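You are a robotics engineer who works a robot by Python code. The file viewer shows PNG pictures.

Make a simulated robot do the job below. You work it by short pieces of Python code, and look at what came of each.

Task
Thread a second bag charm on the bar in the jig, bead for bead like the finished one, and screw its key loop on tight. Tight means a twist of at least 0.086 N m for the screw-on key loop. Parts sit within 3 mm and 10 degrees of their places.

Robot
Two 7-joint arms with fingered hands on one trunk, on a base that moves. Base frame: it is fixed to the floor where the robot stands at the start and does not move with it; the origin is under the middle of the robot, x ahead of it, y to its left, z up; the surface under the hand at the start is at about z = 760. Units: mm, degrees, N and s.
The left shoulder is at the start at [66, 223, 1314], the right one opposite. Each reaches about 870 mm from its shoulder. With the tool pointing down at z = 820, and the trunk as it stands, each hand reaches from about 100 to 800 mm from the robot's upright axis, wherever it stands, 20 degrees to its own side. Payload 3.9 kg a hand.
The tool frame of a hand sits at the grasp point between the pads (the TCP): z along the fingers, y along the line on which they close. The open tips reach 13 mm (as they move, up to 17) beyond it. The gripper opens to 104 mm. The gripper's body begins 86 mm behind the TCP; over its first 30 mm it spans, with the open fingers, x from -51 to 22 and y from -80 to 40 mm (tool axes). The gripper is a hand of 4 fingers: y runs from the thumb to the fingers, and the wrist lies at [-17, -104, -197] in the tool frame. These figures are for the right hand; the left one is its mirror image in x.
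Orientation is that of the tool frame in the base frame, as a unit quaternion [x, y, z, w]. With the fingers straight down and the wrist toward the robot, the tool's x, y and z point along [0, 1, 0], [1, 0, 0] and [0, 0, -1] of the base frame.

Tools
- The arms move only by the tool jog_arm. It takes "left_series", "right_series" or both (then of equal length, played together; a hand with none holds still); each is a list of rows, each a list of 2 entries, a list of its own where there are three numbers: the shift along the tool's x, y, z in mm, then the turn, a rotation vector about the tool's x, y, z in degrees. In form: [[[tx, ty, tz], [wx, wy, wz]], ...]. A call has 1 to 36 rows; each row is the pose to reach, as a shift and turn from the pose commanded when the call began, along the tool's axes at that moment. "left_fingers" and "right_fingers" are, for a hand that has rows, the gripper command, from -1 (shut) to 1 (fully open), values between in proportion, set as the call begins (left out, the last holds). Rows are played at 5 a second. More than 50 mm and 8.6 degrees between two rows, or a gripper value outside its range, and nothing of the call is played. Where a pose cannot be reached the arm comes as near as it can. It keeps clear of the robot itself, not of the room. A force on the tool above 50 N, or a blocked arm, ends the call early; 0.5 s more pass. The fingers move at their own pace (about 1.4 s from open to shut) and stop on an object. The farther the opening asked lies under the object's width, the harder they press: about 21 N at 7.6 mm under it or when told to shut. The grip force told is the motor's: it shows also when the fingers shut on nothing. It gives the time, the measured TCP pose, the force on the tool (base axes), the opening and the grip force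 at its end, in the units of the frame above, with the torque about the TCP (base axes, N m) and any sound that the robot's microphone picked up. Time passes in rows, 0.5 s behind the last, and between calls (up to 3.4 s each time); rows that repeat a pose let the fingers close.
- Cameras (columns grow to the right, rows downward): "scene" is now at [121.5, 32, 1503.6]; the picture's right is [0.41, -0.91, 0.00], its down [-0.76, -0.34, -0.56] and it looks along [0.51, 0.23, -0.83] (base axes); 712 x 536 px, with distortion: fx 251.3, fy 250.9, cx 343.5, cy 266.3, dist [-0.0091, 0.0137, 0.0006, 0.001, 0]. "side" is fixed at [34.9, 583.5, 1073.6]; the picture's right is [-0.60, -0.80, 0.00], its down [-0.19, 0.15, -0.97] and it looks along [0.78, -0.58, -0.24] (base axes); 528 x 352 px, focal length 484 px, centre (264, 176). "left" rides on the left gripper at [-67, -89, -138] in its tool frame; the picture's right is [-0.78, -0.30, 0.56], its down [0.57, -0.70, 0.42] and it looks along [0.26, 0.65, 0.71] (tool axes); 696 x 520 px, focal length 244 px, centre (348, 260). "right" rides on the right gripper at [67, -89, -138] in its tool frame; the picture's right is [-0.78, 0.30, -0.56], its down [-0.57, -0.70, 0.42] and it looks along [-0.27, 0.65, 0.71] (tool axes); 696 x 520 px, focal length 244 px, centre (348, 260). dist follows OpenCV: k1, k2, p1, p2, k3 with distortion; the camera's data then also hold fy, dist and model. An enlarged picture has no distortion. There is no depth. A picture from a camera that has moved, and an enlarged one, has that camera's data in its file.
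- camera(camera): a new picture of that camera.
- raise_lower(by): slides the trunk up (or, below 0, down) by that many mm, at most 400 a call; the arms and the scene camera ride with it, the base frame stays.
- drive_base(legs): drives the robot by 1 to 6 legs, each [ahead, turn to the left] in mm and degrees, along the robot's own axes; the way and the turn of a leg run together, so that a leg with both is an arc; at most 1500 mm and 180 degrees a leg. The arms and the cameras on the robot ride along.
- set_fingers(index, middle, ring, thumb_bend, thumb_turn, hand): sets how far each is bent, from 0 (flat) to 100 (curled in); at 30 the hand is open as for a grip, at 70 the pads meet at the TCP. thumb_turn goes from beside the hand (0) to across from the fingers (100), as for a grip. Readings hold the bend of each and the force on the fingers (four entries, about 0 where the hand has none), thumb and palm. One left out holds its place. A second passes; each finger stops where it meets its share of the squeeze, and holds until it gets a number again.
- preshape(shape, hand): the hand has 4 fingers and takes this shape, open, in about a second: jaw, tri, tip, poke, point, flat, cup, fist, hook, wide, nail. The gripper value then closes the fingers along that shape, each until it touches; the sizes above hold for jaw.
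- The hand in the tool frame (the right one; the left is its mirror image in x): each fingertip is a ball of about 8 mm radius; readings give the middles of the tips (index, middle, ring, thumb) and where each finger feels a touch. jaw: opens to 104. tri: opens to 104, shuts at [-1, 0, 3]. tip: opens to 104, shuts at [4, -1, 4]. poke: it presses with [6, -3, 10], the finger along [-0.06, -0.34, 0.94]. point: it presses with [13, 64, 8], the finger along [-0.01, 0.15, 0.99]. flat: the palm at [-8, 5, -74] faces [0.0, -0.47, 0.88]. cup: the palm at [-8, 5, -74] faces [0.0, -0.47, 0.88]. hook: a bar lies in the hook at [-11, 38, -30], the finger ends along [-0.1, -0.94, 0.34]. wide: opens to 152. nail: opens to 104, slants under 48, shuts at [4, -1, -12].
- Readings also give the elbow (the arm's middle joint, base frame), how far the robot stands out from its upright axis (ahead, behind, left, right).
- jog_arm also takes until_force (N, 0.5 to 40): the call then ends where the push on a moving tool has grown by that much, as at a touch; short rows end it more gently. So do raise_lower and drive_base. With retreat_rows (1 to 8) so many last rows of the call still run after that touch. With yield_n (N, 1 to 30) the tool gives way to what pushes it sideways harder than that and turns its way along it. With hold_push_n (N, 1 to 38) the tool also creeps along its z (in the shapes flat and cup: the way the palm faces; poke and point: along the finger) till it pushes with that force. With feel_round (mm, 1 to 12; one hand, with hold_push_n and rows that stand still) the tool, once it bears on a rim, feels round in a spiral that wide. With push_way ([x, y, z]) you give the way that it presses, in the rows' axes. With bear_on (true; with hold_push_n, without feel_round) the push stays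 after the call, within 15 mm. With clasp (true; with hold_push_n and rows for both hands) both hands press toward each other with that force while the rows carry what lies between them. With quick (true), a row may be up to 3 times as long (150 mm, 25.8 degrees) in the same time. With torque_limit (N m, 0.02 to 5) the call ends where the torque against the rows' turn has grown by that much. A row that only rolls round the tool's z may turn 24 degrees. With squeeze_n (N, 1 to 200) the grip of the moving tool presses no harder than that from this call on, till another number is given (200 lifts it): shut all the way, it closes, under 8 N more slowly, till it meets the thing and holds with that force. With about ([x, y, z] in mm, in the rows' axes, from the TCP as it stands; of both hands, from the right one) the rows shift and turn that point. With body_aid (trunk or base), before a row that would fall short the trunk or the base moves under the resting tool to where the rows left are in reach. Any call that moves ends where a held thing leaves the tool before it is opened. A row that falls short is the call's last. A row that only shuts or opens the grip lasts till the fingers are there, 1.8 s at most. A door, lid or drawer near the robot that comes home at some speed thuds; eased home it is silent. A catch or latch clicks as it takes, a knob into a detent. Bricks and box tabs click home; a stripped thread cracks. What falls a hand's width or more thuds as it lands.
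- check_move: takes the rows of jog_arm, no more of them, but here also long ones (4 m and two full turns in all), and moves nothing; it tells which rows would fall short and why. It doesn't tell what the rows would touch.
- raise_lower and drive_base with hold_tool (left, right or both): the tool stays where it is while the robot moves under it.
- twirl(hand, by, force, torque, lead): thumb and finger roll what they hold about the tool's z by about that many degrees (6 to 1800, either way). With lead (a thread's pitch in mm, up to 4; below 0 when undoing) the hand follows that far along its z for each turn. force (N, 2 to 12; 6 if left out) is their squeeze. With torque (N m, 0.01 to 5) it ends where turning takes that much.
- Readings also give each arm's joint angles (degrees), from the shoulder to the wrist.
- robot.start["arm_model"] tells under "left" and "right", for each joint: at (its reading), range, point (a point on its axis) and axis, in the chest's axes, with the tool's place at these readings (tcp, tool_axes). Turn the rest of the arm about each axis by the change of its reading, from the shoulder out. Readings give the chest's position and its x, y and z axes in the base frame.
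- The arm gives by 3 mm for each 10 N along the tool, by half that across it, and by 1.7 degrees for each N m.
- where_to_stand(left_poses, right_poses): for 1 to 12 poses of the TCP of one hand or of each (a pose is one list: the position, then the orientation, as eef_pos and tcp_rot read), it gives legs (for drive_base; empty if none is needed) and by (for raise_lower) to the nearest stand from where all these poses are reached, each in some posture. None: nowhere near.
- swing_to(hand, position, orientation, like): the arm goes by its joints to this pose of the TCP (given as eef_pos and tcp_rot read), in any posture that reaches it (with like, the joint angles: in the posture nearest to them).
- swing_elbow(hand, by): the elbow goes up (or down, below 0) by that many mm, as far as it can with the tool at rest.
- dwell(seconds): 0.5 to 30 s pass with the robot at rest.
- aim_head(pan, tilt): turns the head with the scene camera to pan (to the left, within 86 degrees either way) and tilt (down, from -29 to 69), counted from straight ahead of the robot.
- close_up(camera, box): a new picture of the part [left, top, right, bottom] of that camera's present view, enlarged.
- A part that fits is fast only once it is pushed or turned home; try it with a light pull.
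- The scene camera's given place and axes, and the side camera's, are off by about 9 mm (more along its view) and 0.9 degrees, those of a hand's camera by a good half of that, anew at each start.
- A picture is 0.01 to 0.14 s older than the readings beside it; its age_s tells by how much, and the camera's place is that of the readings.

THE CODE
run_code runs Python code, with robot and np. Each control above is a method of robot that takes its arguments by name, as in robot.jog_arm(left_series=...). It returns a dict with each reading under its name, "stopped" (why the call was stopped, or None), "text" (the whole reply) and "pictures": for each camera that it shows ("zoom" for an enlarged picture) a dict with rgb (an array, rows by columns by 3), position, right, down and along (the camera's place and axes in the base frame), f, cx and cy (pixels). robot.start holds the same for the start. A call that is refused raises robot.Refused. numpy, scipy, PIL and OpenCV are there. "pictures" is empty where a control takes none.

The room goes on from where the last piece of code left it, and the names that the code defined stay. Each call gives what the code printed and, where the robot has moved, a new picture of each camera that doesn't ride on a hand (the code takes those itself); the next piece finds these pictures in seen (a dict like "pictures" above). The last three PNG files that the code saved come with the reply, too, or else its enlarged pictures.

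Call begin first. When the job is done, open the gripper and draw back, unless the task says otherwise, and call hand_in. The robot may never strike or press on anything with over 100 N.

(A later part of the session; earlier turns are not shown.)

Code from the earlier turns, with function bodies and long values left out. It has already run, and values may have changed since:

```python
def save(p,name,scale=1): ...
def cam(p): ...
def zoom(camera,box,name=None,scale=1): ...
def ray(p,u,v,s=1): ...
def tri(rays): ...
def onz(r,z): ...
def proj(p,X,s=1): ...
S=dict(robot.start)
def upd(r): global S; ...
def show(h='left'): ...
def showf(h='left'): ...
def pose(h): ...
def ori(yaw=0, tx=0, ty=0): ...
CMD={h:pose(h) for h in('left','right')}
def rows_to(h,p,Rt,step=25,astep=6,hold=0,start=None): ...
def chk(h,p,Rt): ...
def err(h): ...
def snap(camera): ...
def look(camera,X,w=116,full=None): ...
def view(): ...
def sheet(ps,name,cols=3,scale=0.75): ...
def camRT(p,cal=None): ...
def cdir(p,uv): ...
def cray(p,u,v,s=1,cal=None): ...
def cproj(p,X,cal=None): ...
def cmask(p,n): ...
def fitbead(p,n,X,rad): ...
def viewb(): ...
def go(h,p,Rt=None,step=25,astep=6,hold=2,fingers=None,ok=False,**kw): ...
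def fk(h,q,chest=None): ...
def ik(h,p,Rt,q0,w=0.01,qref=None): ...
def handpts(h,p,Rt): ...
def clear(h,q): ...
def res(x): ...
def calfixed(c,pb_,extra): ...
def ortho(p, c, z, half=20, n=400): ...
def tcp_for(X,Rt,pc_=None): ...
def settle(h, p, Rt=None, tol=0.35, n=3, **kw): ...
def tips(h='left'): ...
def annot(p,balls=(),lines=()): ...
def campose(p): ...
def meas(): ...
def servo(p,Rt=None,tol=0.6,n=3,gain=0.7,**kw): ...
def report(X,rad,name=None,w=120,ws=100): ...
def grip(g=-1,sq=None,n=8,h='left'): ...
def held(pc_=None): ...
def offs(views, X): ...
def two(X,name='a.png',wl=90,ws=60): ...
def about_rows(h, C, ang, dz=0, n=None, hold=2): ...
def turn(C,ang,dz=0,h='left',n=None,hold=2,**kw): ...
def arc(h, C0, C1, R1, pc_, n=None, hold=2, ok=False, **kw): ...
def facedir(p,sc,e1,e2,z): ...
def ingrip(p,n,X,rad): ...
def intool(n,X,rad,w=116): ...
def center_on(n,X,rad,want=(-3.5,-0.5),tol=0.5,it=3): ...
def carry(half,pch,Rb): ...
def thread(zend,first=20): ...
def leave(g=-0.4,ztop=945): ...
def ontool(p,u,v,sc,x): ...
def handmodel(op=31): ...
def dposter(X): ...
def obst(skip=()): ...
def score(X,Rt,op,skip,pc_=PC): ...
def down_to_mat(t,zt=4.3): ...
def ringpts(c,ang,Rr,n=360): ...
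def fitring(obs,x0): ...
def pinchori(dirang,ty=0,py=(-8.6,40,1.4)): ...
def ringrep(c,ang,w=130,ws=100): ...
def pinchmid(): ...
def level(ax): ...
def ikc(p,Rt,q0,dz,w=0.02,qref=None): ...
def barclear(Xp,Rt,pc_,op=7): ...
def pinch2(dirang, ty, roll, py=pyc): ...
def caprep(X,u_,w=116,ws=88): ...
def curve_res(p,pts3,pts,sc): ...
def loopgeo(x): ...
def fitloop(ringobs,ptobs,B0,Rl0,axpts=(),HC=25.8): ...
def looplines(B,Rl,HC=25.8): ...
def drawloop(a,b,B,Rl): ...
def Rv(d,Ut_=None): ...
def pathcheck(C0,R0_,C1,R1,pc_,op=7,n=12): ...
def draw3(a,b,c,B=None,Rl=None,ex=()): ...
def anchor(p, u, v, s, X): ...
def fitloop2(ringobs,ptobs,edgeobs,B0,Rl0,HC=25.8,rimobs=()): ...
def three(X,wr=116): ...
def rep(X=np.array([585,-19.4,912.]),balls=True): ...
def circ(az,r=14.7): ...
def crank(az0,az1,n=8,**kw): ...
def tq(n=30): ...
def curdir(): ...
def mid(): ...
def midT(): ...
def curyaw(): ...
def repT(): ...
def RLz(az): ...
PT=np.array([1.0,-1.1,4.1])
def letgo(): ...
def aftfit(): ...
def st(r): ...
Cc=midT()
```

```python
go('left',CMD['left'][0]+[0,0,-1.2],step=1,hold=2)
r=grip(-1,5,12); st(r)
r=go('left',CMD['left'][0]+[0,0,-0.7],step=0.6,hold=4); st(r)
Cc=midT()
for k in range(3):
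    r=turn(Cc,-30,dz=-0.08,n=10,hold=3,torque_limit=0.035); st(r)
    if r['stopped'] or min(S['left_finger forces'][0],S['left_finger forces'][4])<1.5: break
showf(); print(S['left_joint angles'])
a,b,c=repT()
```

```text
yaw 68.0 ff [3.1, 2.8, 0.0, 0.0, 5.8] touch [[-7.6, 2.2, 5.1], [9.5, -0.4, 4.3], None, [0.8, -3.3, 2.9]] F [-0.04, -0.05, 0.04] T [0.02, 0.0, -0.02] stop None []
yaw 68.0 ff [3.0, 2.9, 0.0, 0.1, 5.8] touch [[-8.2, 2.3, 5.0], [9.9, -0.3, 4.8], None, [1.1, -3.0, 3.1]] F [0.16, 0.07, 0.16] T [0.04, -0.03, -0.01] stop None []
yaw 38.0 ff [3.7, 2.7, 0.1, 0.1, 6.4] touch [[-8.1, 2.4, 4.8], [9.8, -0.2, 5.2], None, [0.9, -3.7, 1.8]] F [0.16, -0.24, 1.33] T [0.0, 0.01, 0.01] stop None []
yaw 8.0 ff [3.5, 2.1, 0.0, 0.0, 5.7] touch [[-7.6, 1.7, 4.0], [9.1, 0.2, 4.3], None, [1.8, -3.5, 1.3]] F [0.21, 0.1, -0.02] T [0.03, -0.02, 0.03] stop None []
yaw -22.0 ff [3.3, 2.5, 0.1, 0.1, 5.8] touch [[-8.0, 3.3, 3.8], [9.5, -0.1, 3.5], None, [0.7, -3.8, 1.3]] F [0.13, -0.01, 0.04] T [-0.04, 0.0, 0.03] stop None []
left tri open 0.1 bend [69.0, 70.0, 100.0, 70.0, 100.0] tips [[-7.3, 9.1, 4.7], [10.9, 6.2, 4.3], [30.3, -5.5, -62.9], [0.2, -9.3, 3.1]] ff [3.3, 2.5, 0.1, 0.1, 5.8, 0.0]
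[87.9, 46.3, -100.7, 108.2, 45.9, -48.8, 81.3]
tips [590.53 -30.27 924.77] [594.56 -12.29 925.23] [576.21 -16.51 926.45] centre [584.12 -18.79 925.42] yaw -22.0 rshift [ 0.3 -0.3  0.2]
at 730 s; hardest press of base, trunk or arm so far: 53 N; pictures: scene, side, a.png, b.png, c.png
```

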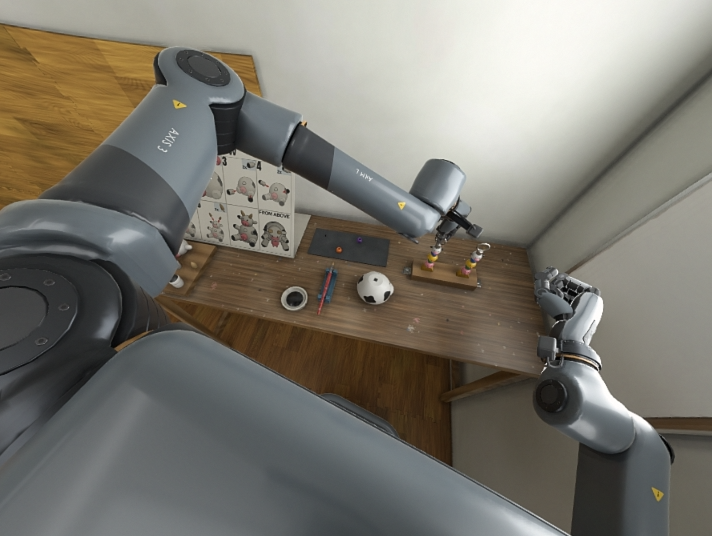

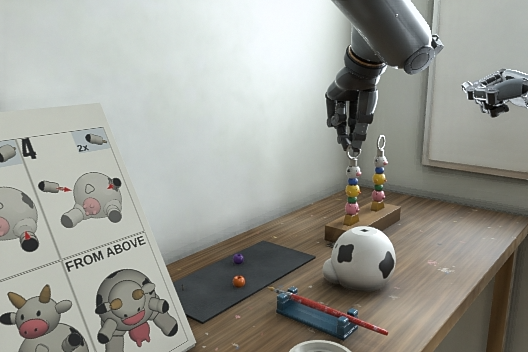

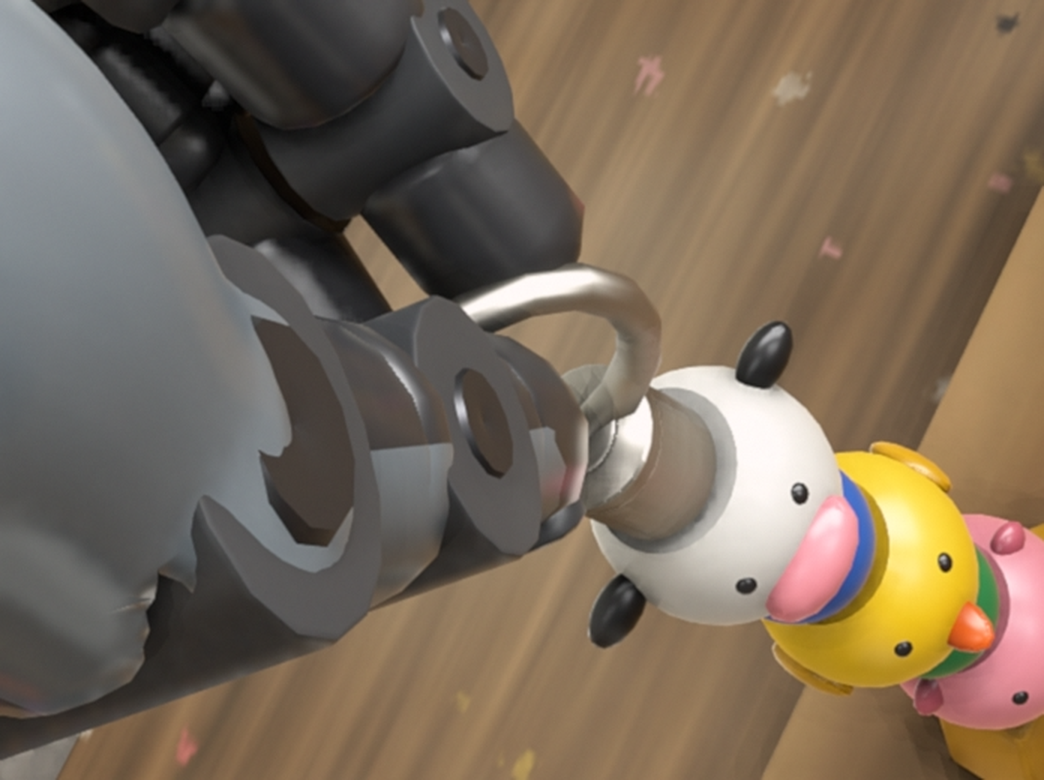

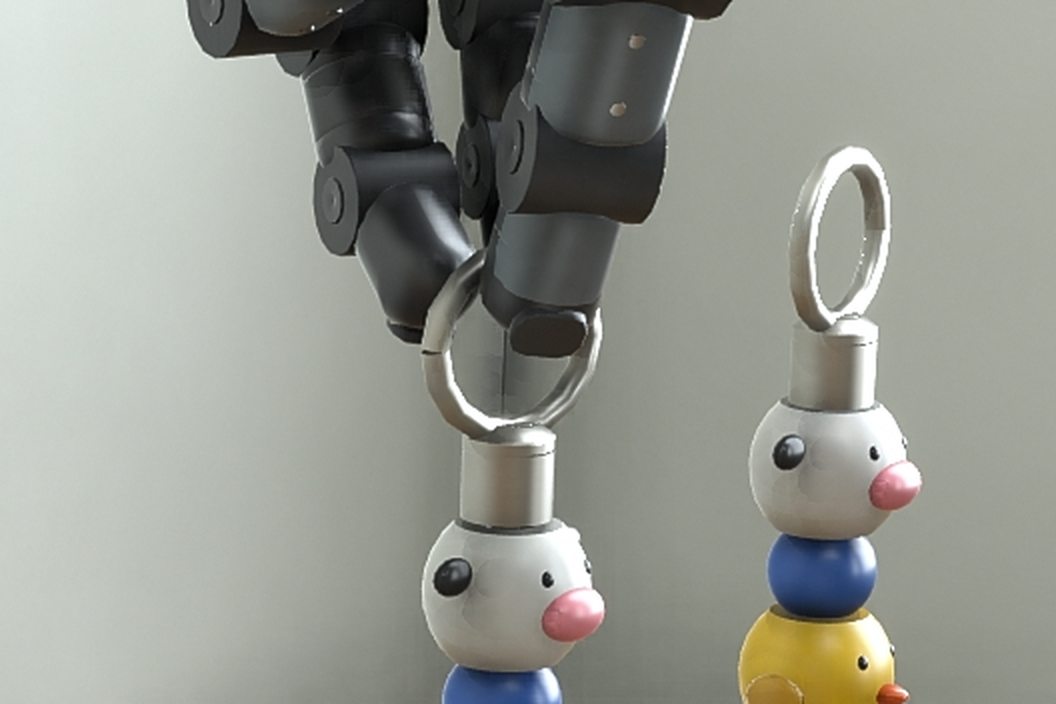

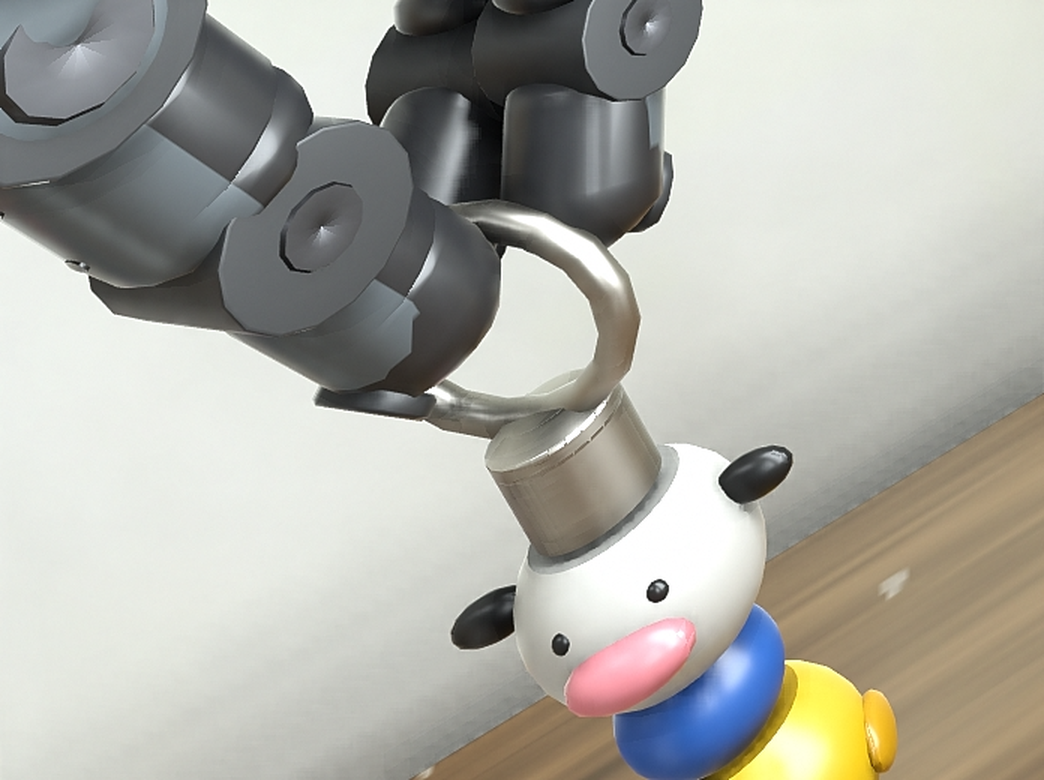

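```python
r=go('left',CMD['left'][0]+[0,0,-0.6],step=0.6,hold=3); st(r)
tq(16)
for k in range(3):
    r=turn(Cc,-15,dz=-0.04,n=6,hold=3,torque_limit=0.035); st(r)
    if r['stopped'] or min(S['left_finger forces'][0],S['left_finger forces'][4])<1.5: break
tq(16)
showf(); print(S['left_joint angles'])
a,b,c=repT()
```

```text
yaw -22.0 ff [3.3, 2.5, 0.0, 0.0, 5.9] touch [[-8.0, 3.0, 3.5], [10.3, 0.2, 3.9], None, [0.7, -2.6, 1.2]] F [-0.1, -0.2, 0.09] T [0.0, -0.06, 0.0] stop None []
torque [-0.015, -0.0131, 0.01] +- [0.0057, 0.0062, 0.0051] force [ 0.08 -0.28 -0.29] ff [3.72 2.31 0.05 0.04 6.09 0.03] clock 739.3
yaw -37.0 ff [3.0, 2.3, 0.0, 0.1, 5.5] touch [[-8.2, 2.5, 4.8], [10.3, -0.3, 4.7], None, [0.9, -2.9, 1.0]] F [-0.07, 0.02, -0.15] T [-0.01, -0.01, 0.03] stop None []
yaw -52.0 ff [3.3, 2.1, 0.0, 0.0, 5.3] touch [[-8.1, 1.6, 4.5], [9.8, -0.9, 3.3], None, [1.2, -3.4, 0.8]] F [-0.16, -0.09, -0.01] T [-0.01, 0.02, 0.0] stop None []
yaw -67.0 ff [3.2, 2.2, 0.0, 0.0, 5.6] touch [[-8.7, 2.4, 5.6], [10.1, -0.6, 4.4], None, [0.5, -2.9, 0.6]] F [0.03, -0.01, -0.5] T [-0.01, 0.01, 0.02] stop None []
torque [-0.01, -0.0175, 0.0069] +- [0.0045, 0.0038, 0.0054] force [ 0.26 -0.07  0.19] ff [3.3  2.2  0.02 0.02 5.51 0.02] clock 753.1
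left tri open 0.1 bend [69.0, 70.0, 100.0, 70.0, 100.0] tips [[-7.7, 7.7, 5.3], [10.2, 6.7, 3.8], [30.3, -5.5, -62.9], [0.2, -9.3, 3.1]] ff [3.2, 2.2, 0.0, 0.0, 5.4, 0.0]
[95.4, 46.4, -104.8, 99.8, 98.3, -24.1, 1.2]
tips [579.65 -33.1  925.37] [595.67 -25.08 926.95] [580.15 -14.35 927.53] centre [584.14 -21.57 926.57] yaw -67.0 rshift [ 0.3 -0.2  0.3]
at 753 s; hardest press of base, trunk or arm so far: 53 N; pictures: scene, side, a.png, b.png, c.png
```

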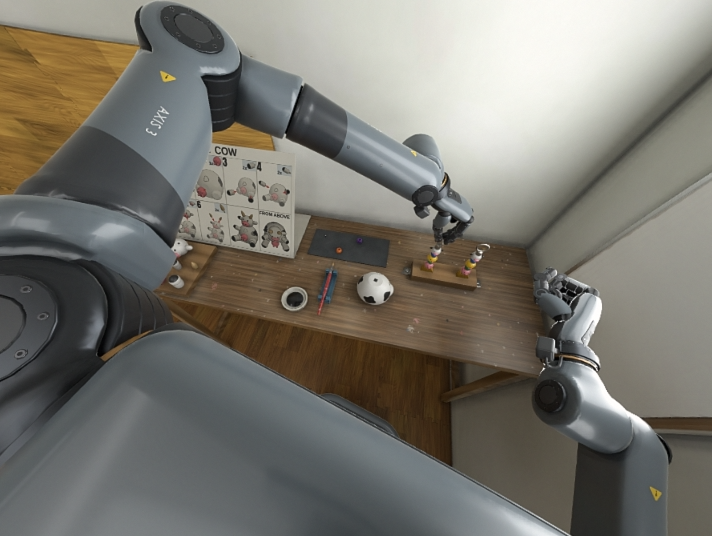

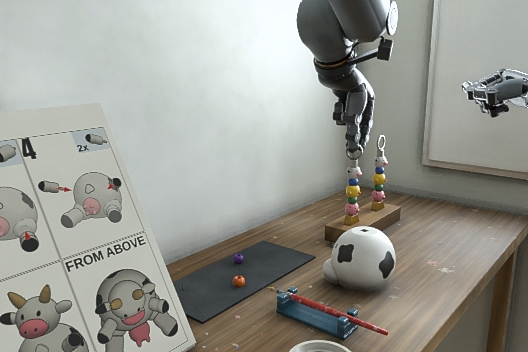

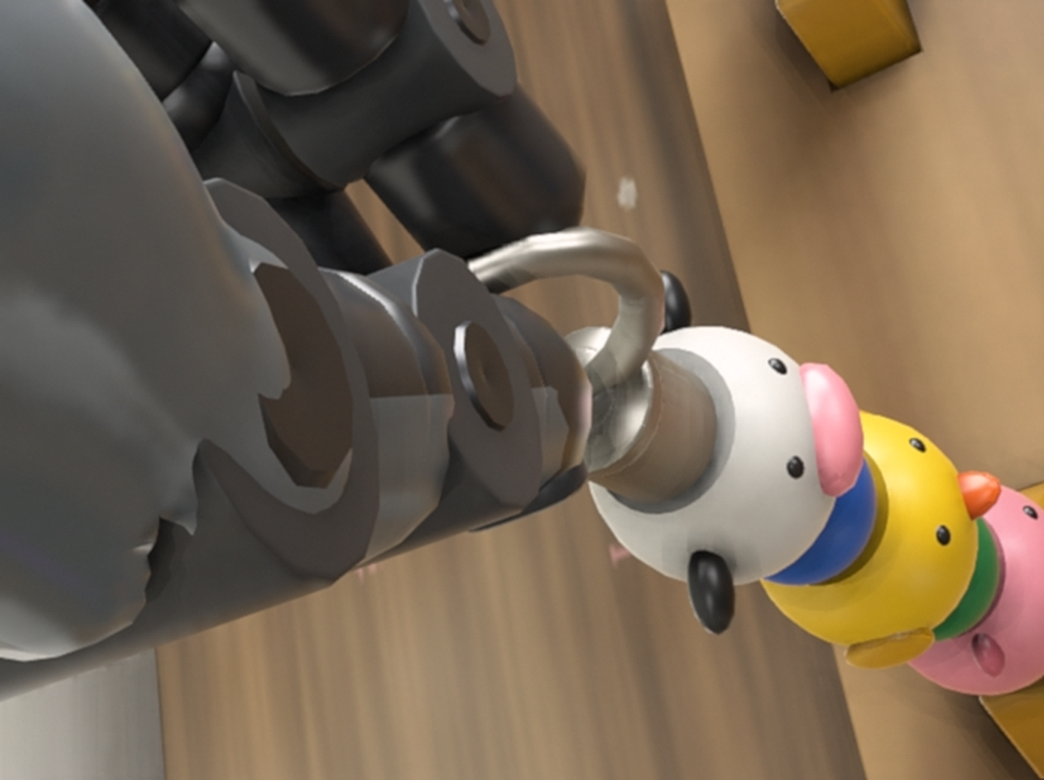

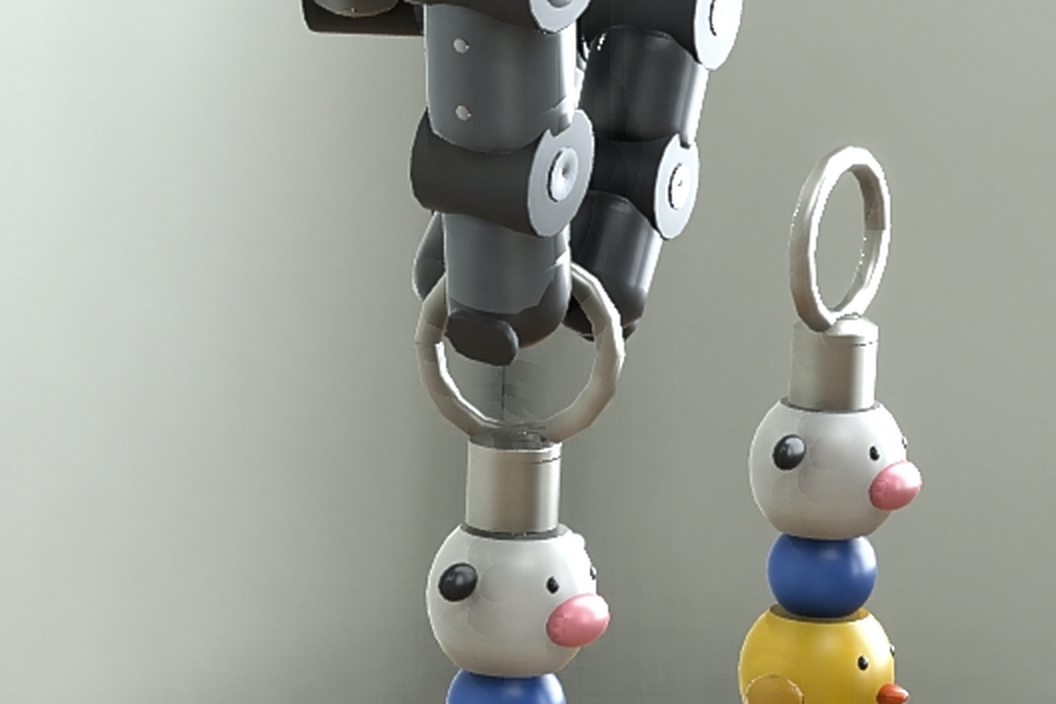

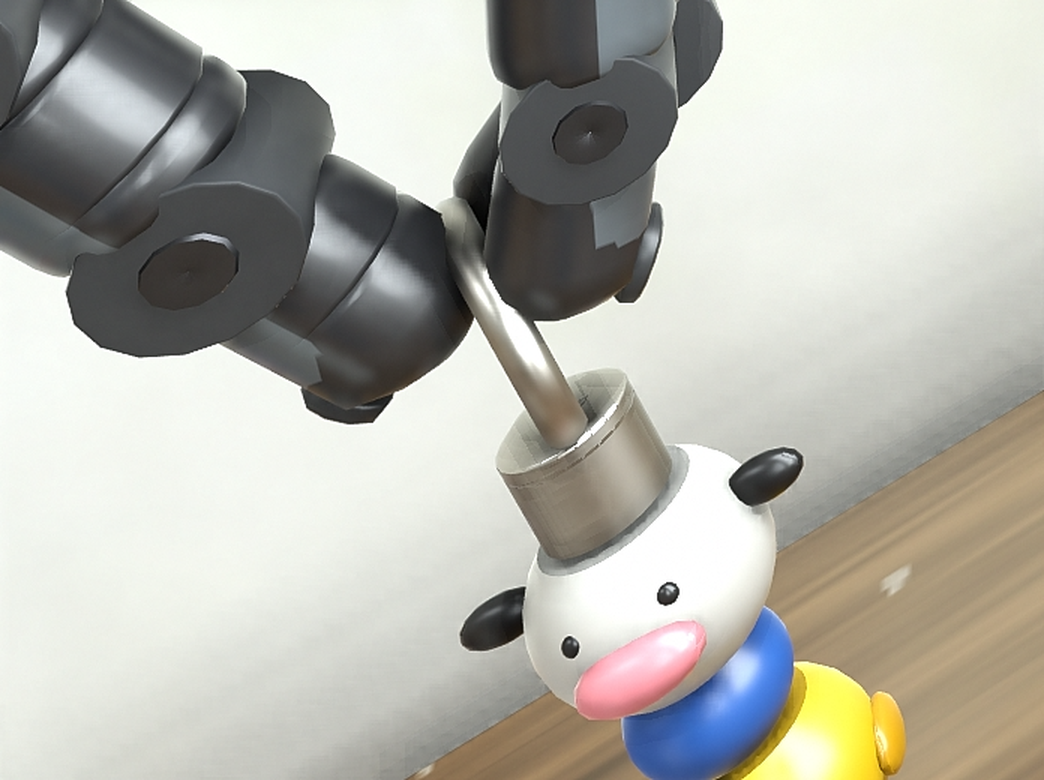

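```python
for k in range(3):
    r=turn(Cc,-14.5,dz=0,n=6,hold=3,torque_limit=0.035); st(r)
    if r['stopped'] or min(S['left_finger forces'][0],S['left_finger forces'][4])<1.5: break
tq(20)
showf(); print(S['left_joint angles'],S['stands out'])
a,b,c=repT()
```

```text
yaw -81.5 ff [3.4, 2.2, 0.0, 0.0, 5.7] touch [[-7.8, 2.3, 4.5], [9.8, -0.8, 4.3], None, [1.2, -2.9, 1.4]] F [-0.03, 0.18, 0.25] T [-0.01, 0.01, -0.01] stop None []
yaw -96.0 ff [3.4, 2.2, 0.0, 0.0, 5.3] touch [[-8.4, 1.9, 5.6], [10.1, -0.7, 3.7], None, [1.1, -4.4, 0.7]] F [-0.01, -0.17, 0.58] T [-0.02, 0.02, -0.01] stop None []
yaw -110.5 ff [3.5, 2.3, 0.1, 0.1, 5.2] touch [[-8.2, 2.3, 4.8], [9.9, -0.4, 4.9], None, [0.3, -1.9, 1.1]] F [0.59, -0.39, 0.27] T [-0.04, 0.02, -0.01] stop None []
torque [-0.026, 0.007, 0.007] +- [0.0038, 0.0045, 0.0042] force [-0.05 -0.2   0.29] ff [3.5  2.28 0.03 0.04 5.53 0.04] clock 768.9
left tri open 0.1 bend [70.0, 70.0, 100.0, 70.0, 100.0] tips [[-7.0, 7.4, 4.0], [10.8, 5.8, 4.0], [30.3, -5.5, -62.9], [-0.3, -9.1, 3.0]] ff [3.7, 2.2, 0.0, 0.0, 5.6, 0.1]
[80.9, 35.2, -78.6, 73.3, 123.4, -63.9, -67.5] [688.0, 235.0, 360.0, 345.0]
tips [572.11 -24.01 925.3 ] [589.34 -28.75 925.33] [584.16 -10.91 926.37] centre [582.58 -18.86 925.24] yaw -110.5 rshift [ 0.3 -0.3  0.3]
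at 769 s; hardest press of base, trunk or arm so far: 53 N; pictures: scene, side, a.png, b.png, c.png
```

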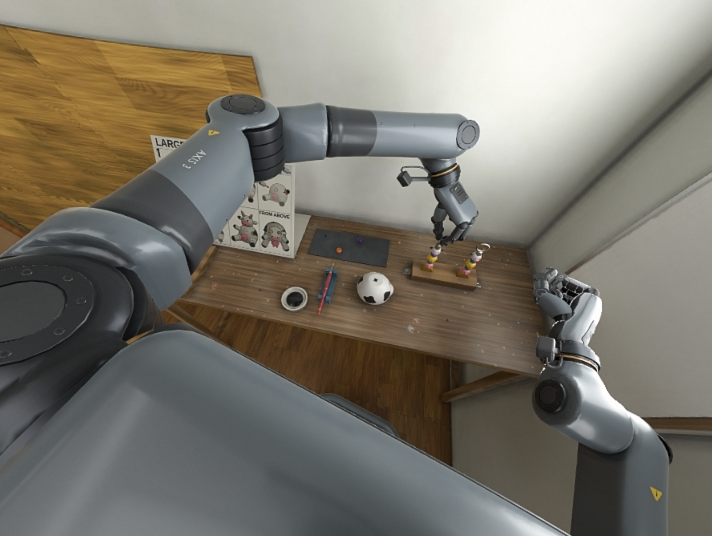

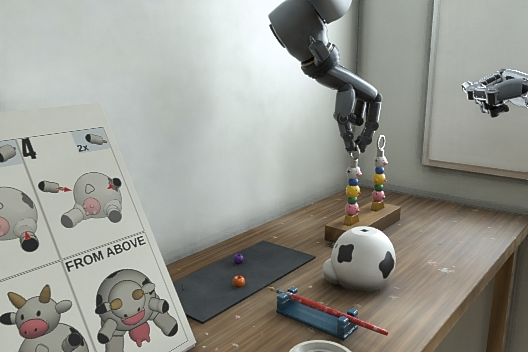

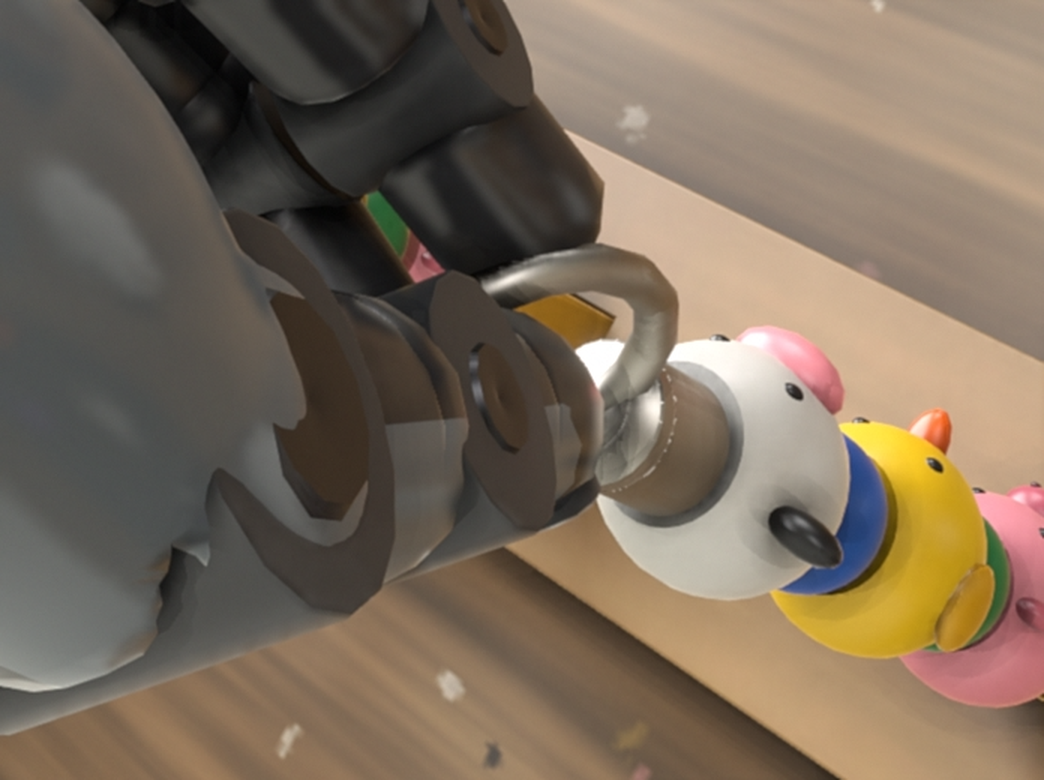

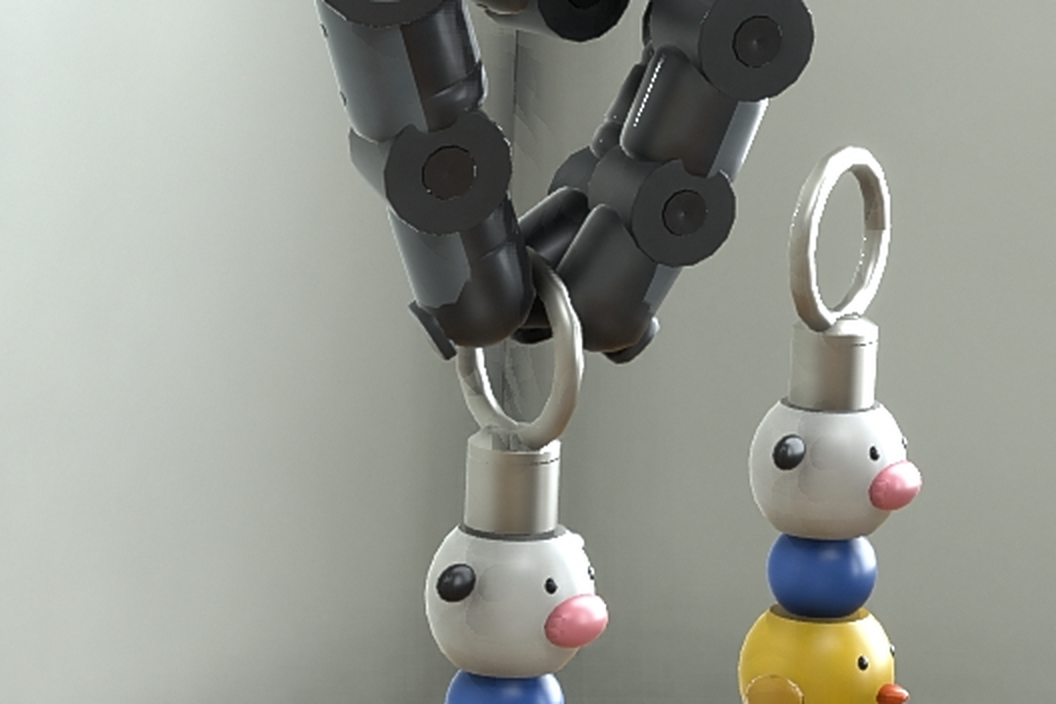

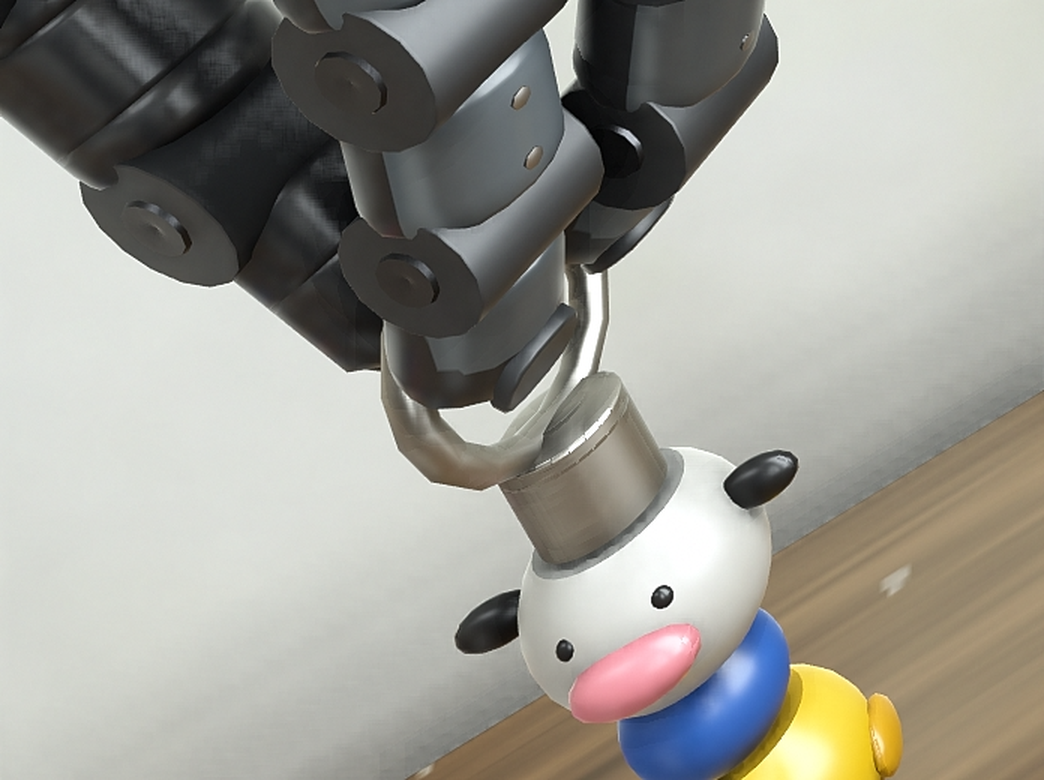

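```python
letgo()
arc('left',None,np.array([584.5,-20.0,950]),ori(-20),PT,n=14,hold=0)
r=upd(robot.swing_elbow(hand='left',by=-60))
d=look('side',np.array([585,-19.4,812.]),88); save(d,'d.png',2)
arc('left',None,np.array([585.0,-21.1,950]),ori(70),PT,n=14,hold=1); print(S['left_joint angles'],S['left_elbow'])
arc('left',None,np.array([585.0,-21.1,926.2]),ori(70),PT,n=8,hold=3,until_force=1.5); show(); showf(); print(S['left_joint angles'])
a,b,c=repT(); save(d,'a.png',2)
```

```text
left tri open 15.6 bend [63.0, 63.0, 95.0, 64.0, 100.0] tips [[-8.5, 16.9, 3.7], [11.3, 17.4, 4.3], [29.9, -7.2, -53.4], [1.4, -17.6, 3.8]] ff [0.0, 0.0, 0.1, 0.0, 0.0, 0.0]
[90.6, 18.9, -89.3, 80.4, 74.7, -105.8, 148.2] [380.3, 198.2, 1224.7]
left pos [585.3, -20.0, 931.5] q [0.174, 0.985, 0.001, -0.001] F [-1.3, -0.2, -0.1] T [0.03, -0.01, 0.01] open 15.6 gf 0.1 stopped None
left tri open 15.6 bend [63.0, 63.0, 95.0, 64.0, 100.0] tips [[-8.5, 16.9, 3.7], [11.3, 17.4, 4.3], [29.9, -7.2, -53.4], [1.4, -17.6, 3.8]] ff [0.0, 0.1, 0.0, 0.0, 0.1, 0.1]
[88.6, 17.5, -90.6, 79.0, 73.1, -104.2, 148.5]
tips [600.1   -6.21 926.79] [581.66   1.03 926.24] [579.01 -35.25 926.69] centre [585.02 -19.88 926.4 ] yaw 70.0 rshift [ 0.2 -0.3  0.3]
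at 784 s; hardest press of base, trunk or arm so far: 53 N; pictures: scene, side, b.png, c.png, a.png
```

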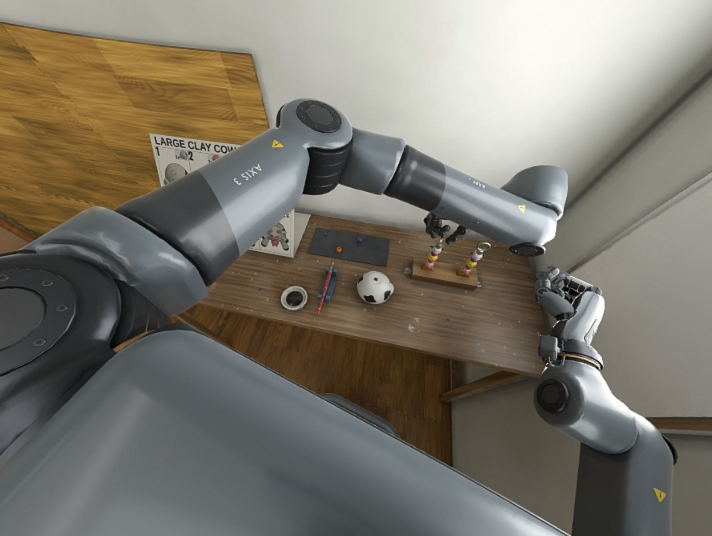

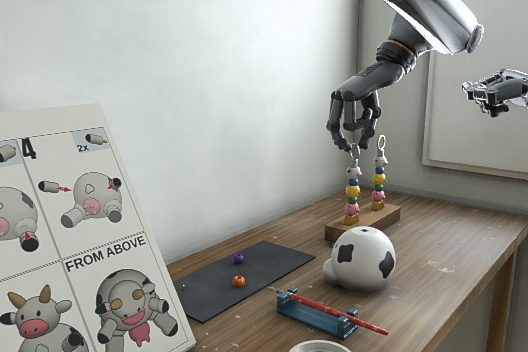

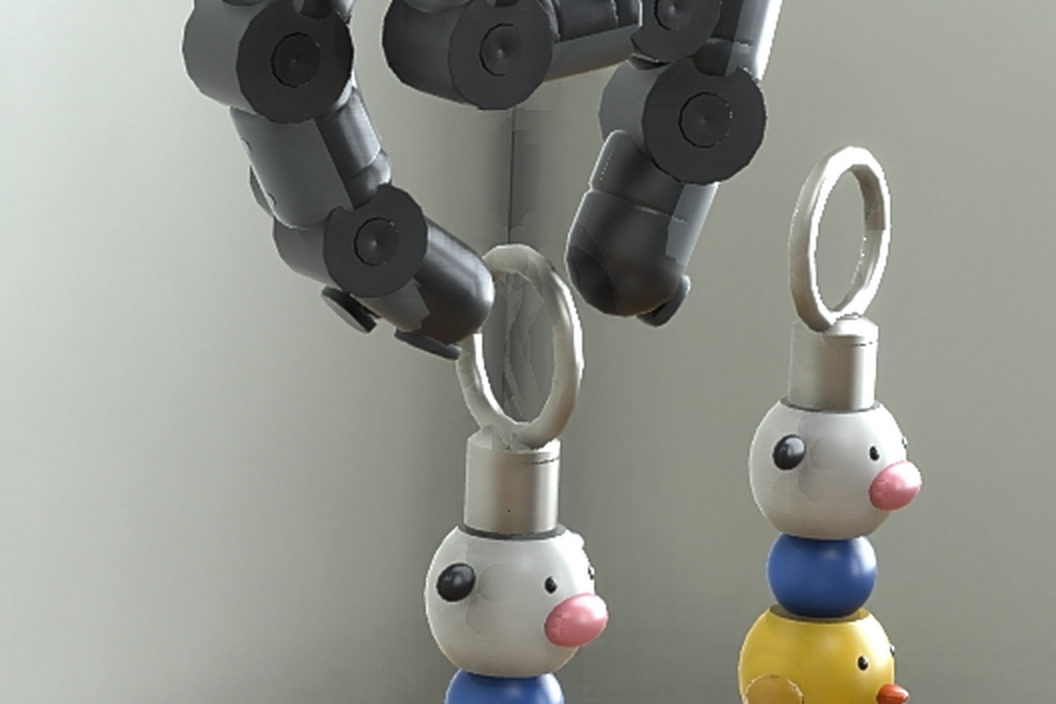

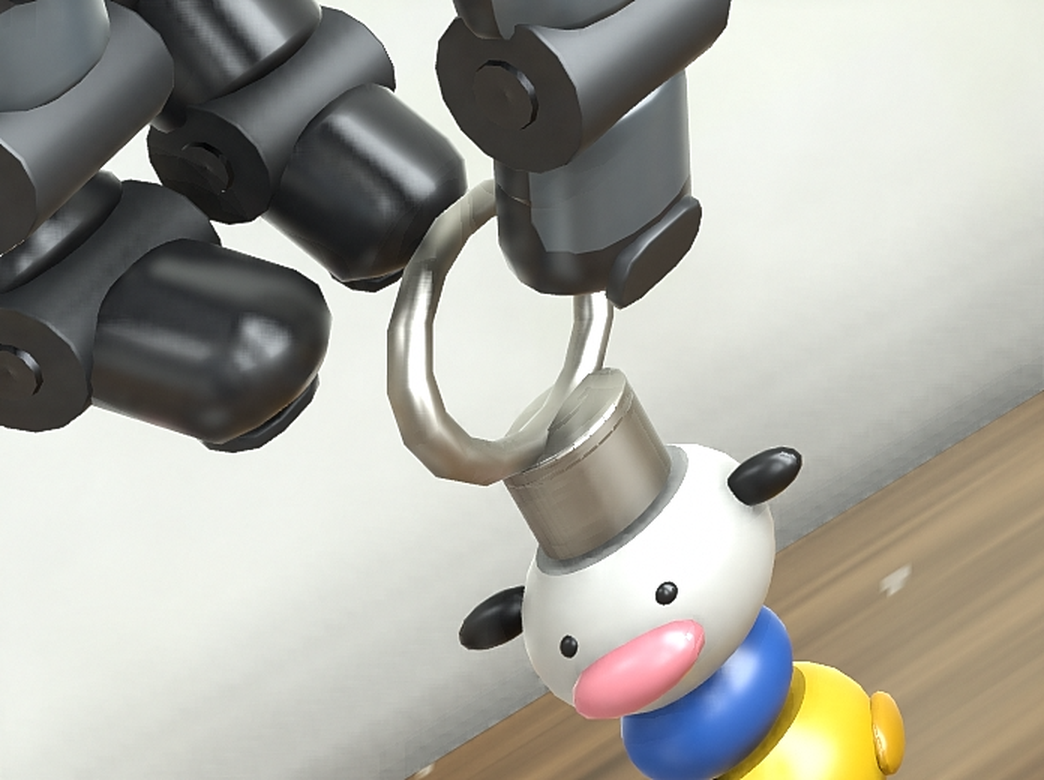

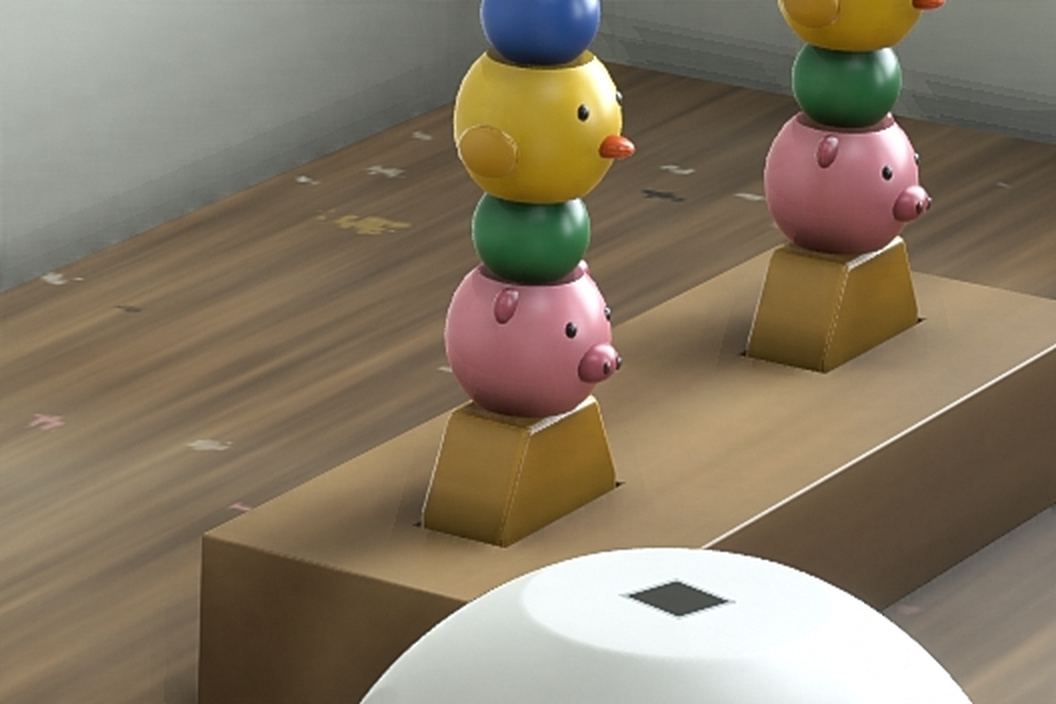

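```python
go('left',CMD['left'][0]+[0,0,0.8],step=1,hold=2)
r=grip(-1,7,12); st(r)
r=go('left',CMD['left'][0]+[0,0,-0.6],step=0.6,hold=4); st(r)
Cc=midT()
for k in range(5):
    r=turn(Cc,-12,dz=-0.02,n=6,hold=3,torque_limit=0.03); st(r)
    ff=S['left_finger forces']
    if r['stopped'] or min(ff[0],ff[4])<1.5 or ff[0]-ff[1]>3.5: break
tq(20)
showf(); print(S['left_joint angles'])
a,b,c=repT()
```

```text
yaw 70.0 ff [4.1, 2.2, 0.0, 0.1, 6.4] touch [[-7.1, 2.1, 6.3], [10.0, 0.4, 5.8], None, [1.5, -2.4, 3.1]] F [-0.04, -0.13, 0.49] T [0.03, -0.01, -0.02] stop None []
yaw 70.0 ff [4.4, 2.2, 0.1, 0.0, 6.7] touch [[-7.4, 2.7, 6.1], [10.3, 0.6, 5.8], None, [1.3, -2.6, 2.8]] F [-0.01, -0.16, 1.84] T [0.01, 0.0, 0.02] stop None []
yaw 58.0 ff [4.6, 2.5, 0.0, 0.1, 6.9] touch [[-6.8, 1.3, 6.4], [10.3, 1.5, 6.3], None, [2.0, -2.1, 2.5]] F [-0.26, -0.7, 2.67] T [0.04, 0.02, 0.03] stop None []
yaw 46.0 ff [4.7, 2.5, 0.0, 0.0, 6.8] touch [[-6.5, 1.3, 6.2], [10.6, 0.4, 5.7], None, [1.4, -2.2, 3.2]] F [0.54, -0.33, 2.67] T [-0.01, 0.03, -0.01] stop None []
yaw 34.0 ff [4.6, 2.5, 0.0, 0.0, 6.5] touch [[-7.0, 1.7, 5.7], [10.2, 0.0, 6.2], None, [1.4, -2.4, 3.4]] F [-0.13, -0.44, 2.05] T [0.03, -0.04, 0.02] stop None []
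yaw 22.0 ff [4.3, 2.6, 0.1, 0.0, 6.4] touch [[-6.1, 2.2, 5.7], [9.9, 1.8, 5.5], None, [1.0, -2.9, 2.7]] F [0.16, -0.2, 3.1] T [0.04, -0.03, 0.03] stop None []
yaw 10.0 ff [4.0, 1.8, 0.0, 0.0, 5.9] touch [[-7.6, 2.3, 6.3], [9.0, -0.1, 5.9], None, [0.7, -1.4, 4.6]] F [-0.09, -0.5, 1.02] T [-0.01, -0.07, 0.02] stop None []
torque [0.01, -0.0235, 0.0185] +- [0.0047, 0.0029, 0.005] force [ 0.04 -0.12  1.63] ff [3.94 2.02 0.04 0.04 5.75 0.02] clock 808.2
left tri open 0.0 bend [70.0, 70.0, 100.0, 70.0, 100.0] tips [[-7.4, 6.9, 3.3], [11.7, 6.6, 4.2], [30.0, -3.9, -64.1], [0.3, -7.7, 2.6]] ff [4.4, 2.2, 0.1, 0.0, 6.4, 0.0]
[89.4, 37.7, -99.2, 105.4, 49.2, -72.2, 109.7]
tips [593.19 -28.62 929.9 ] [589.56  -9.87 928.99] [577.46 -23.59 930.53] centre [583.85 -21.75 929.06] yaw 10.0 rshift [ 0.  -0.3  0.4]
at 808 s; hardest press of base, trunk or arm so far: 53 N; pictures: scene, side, a.png, b.png, c.png
```

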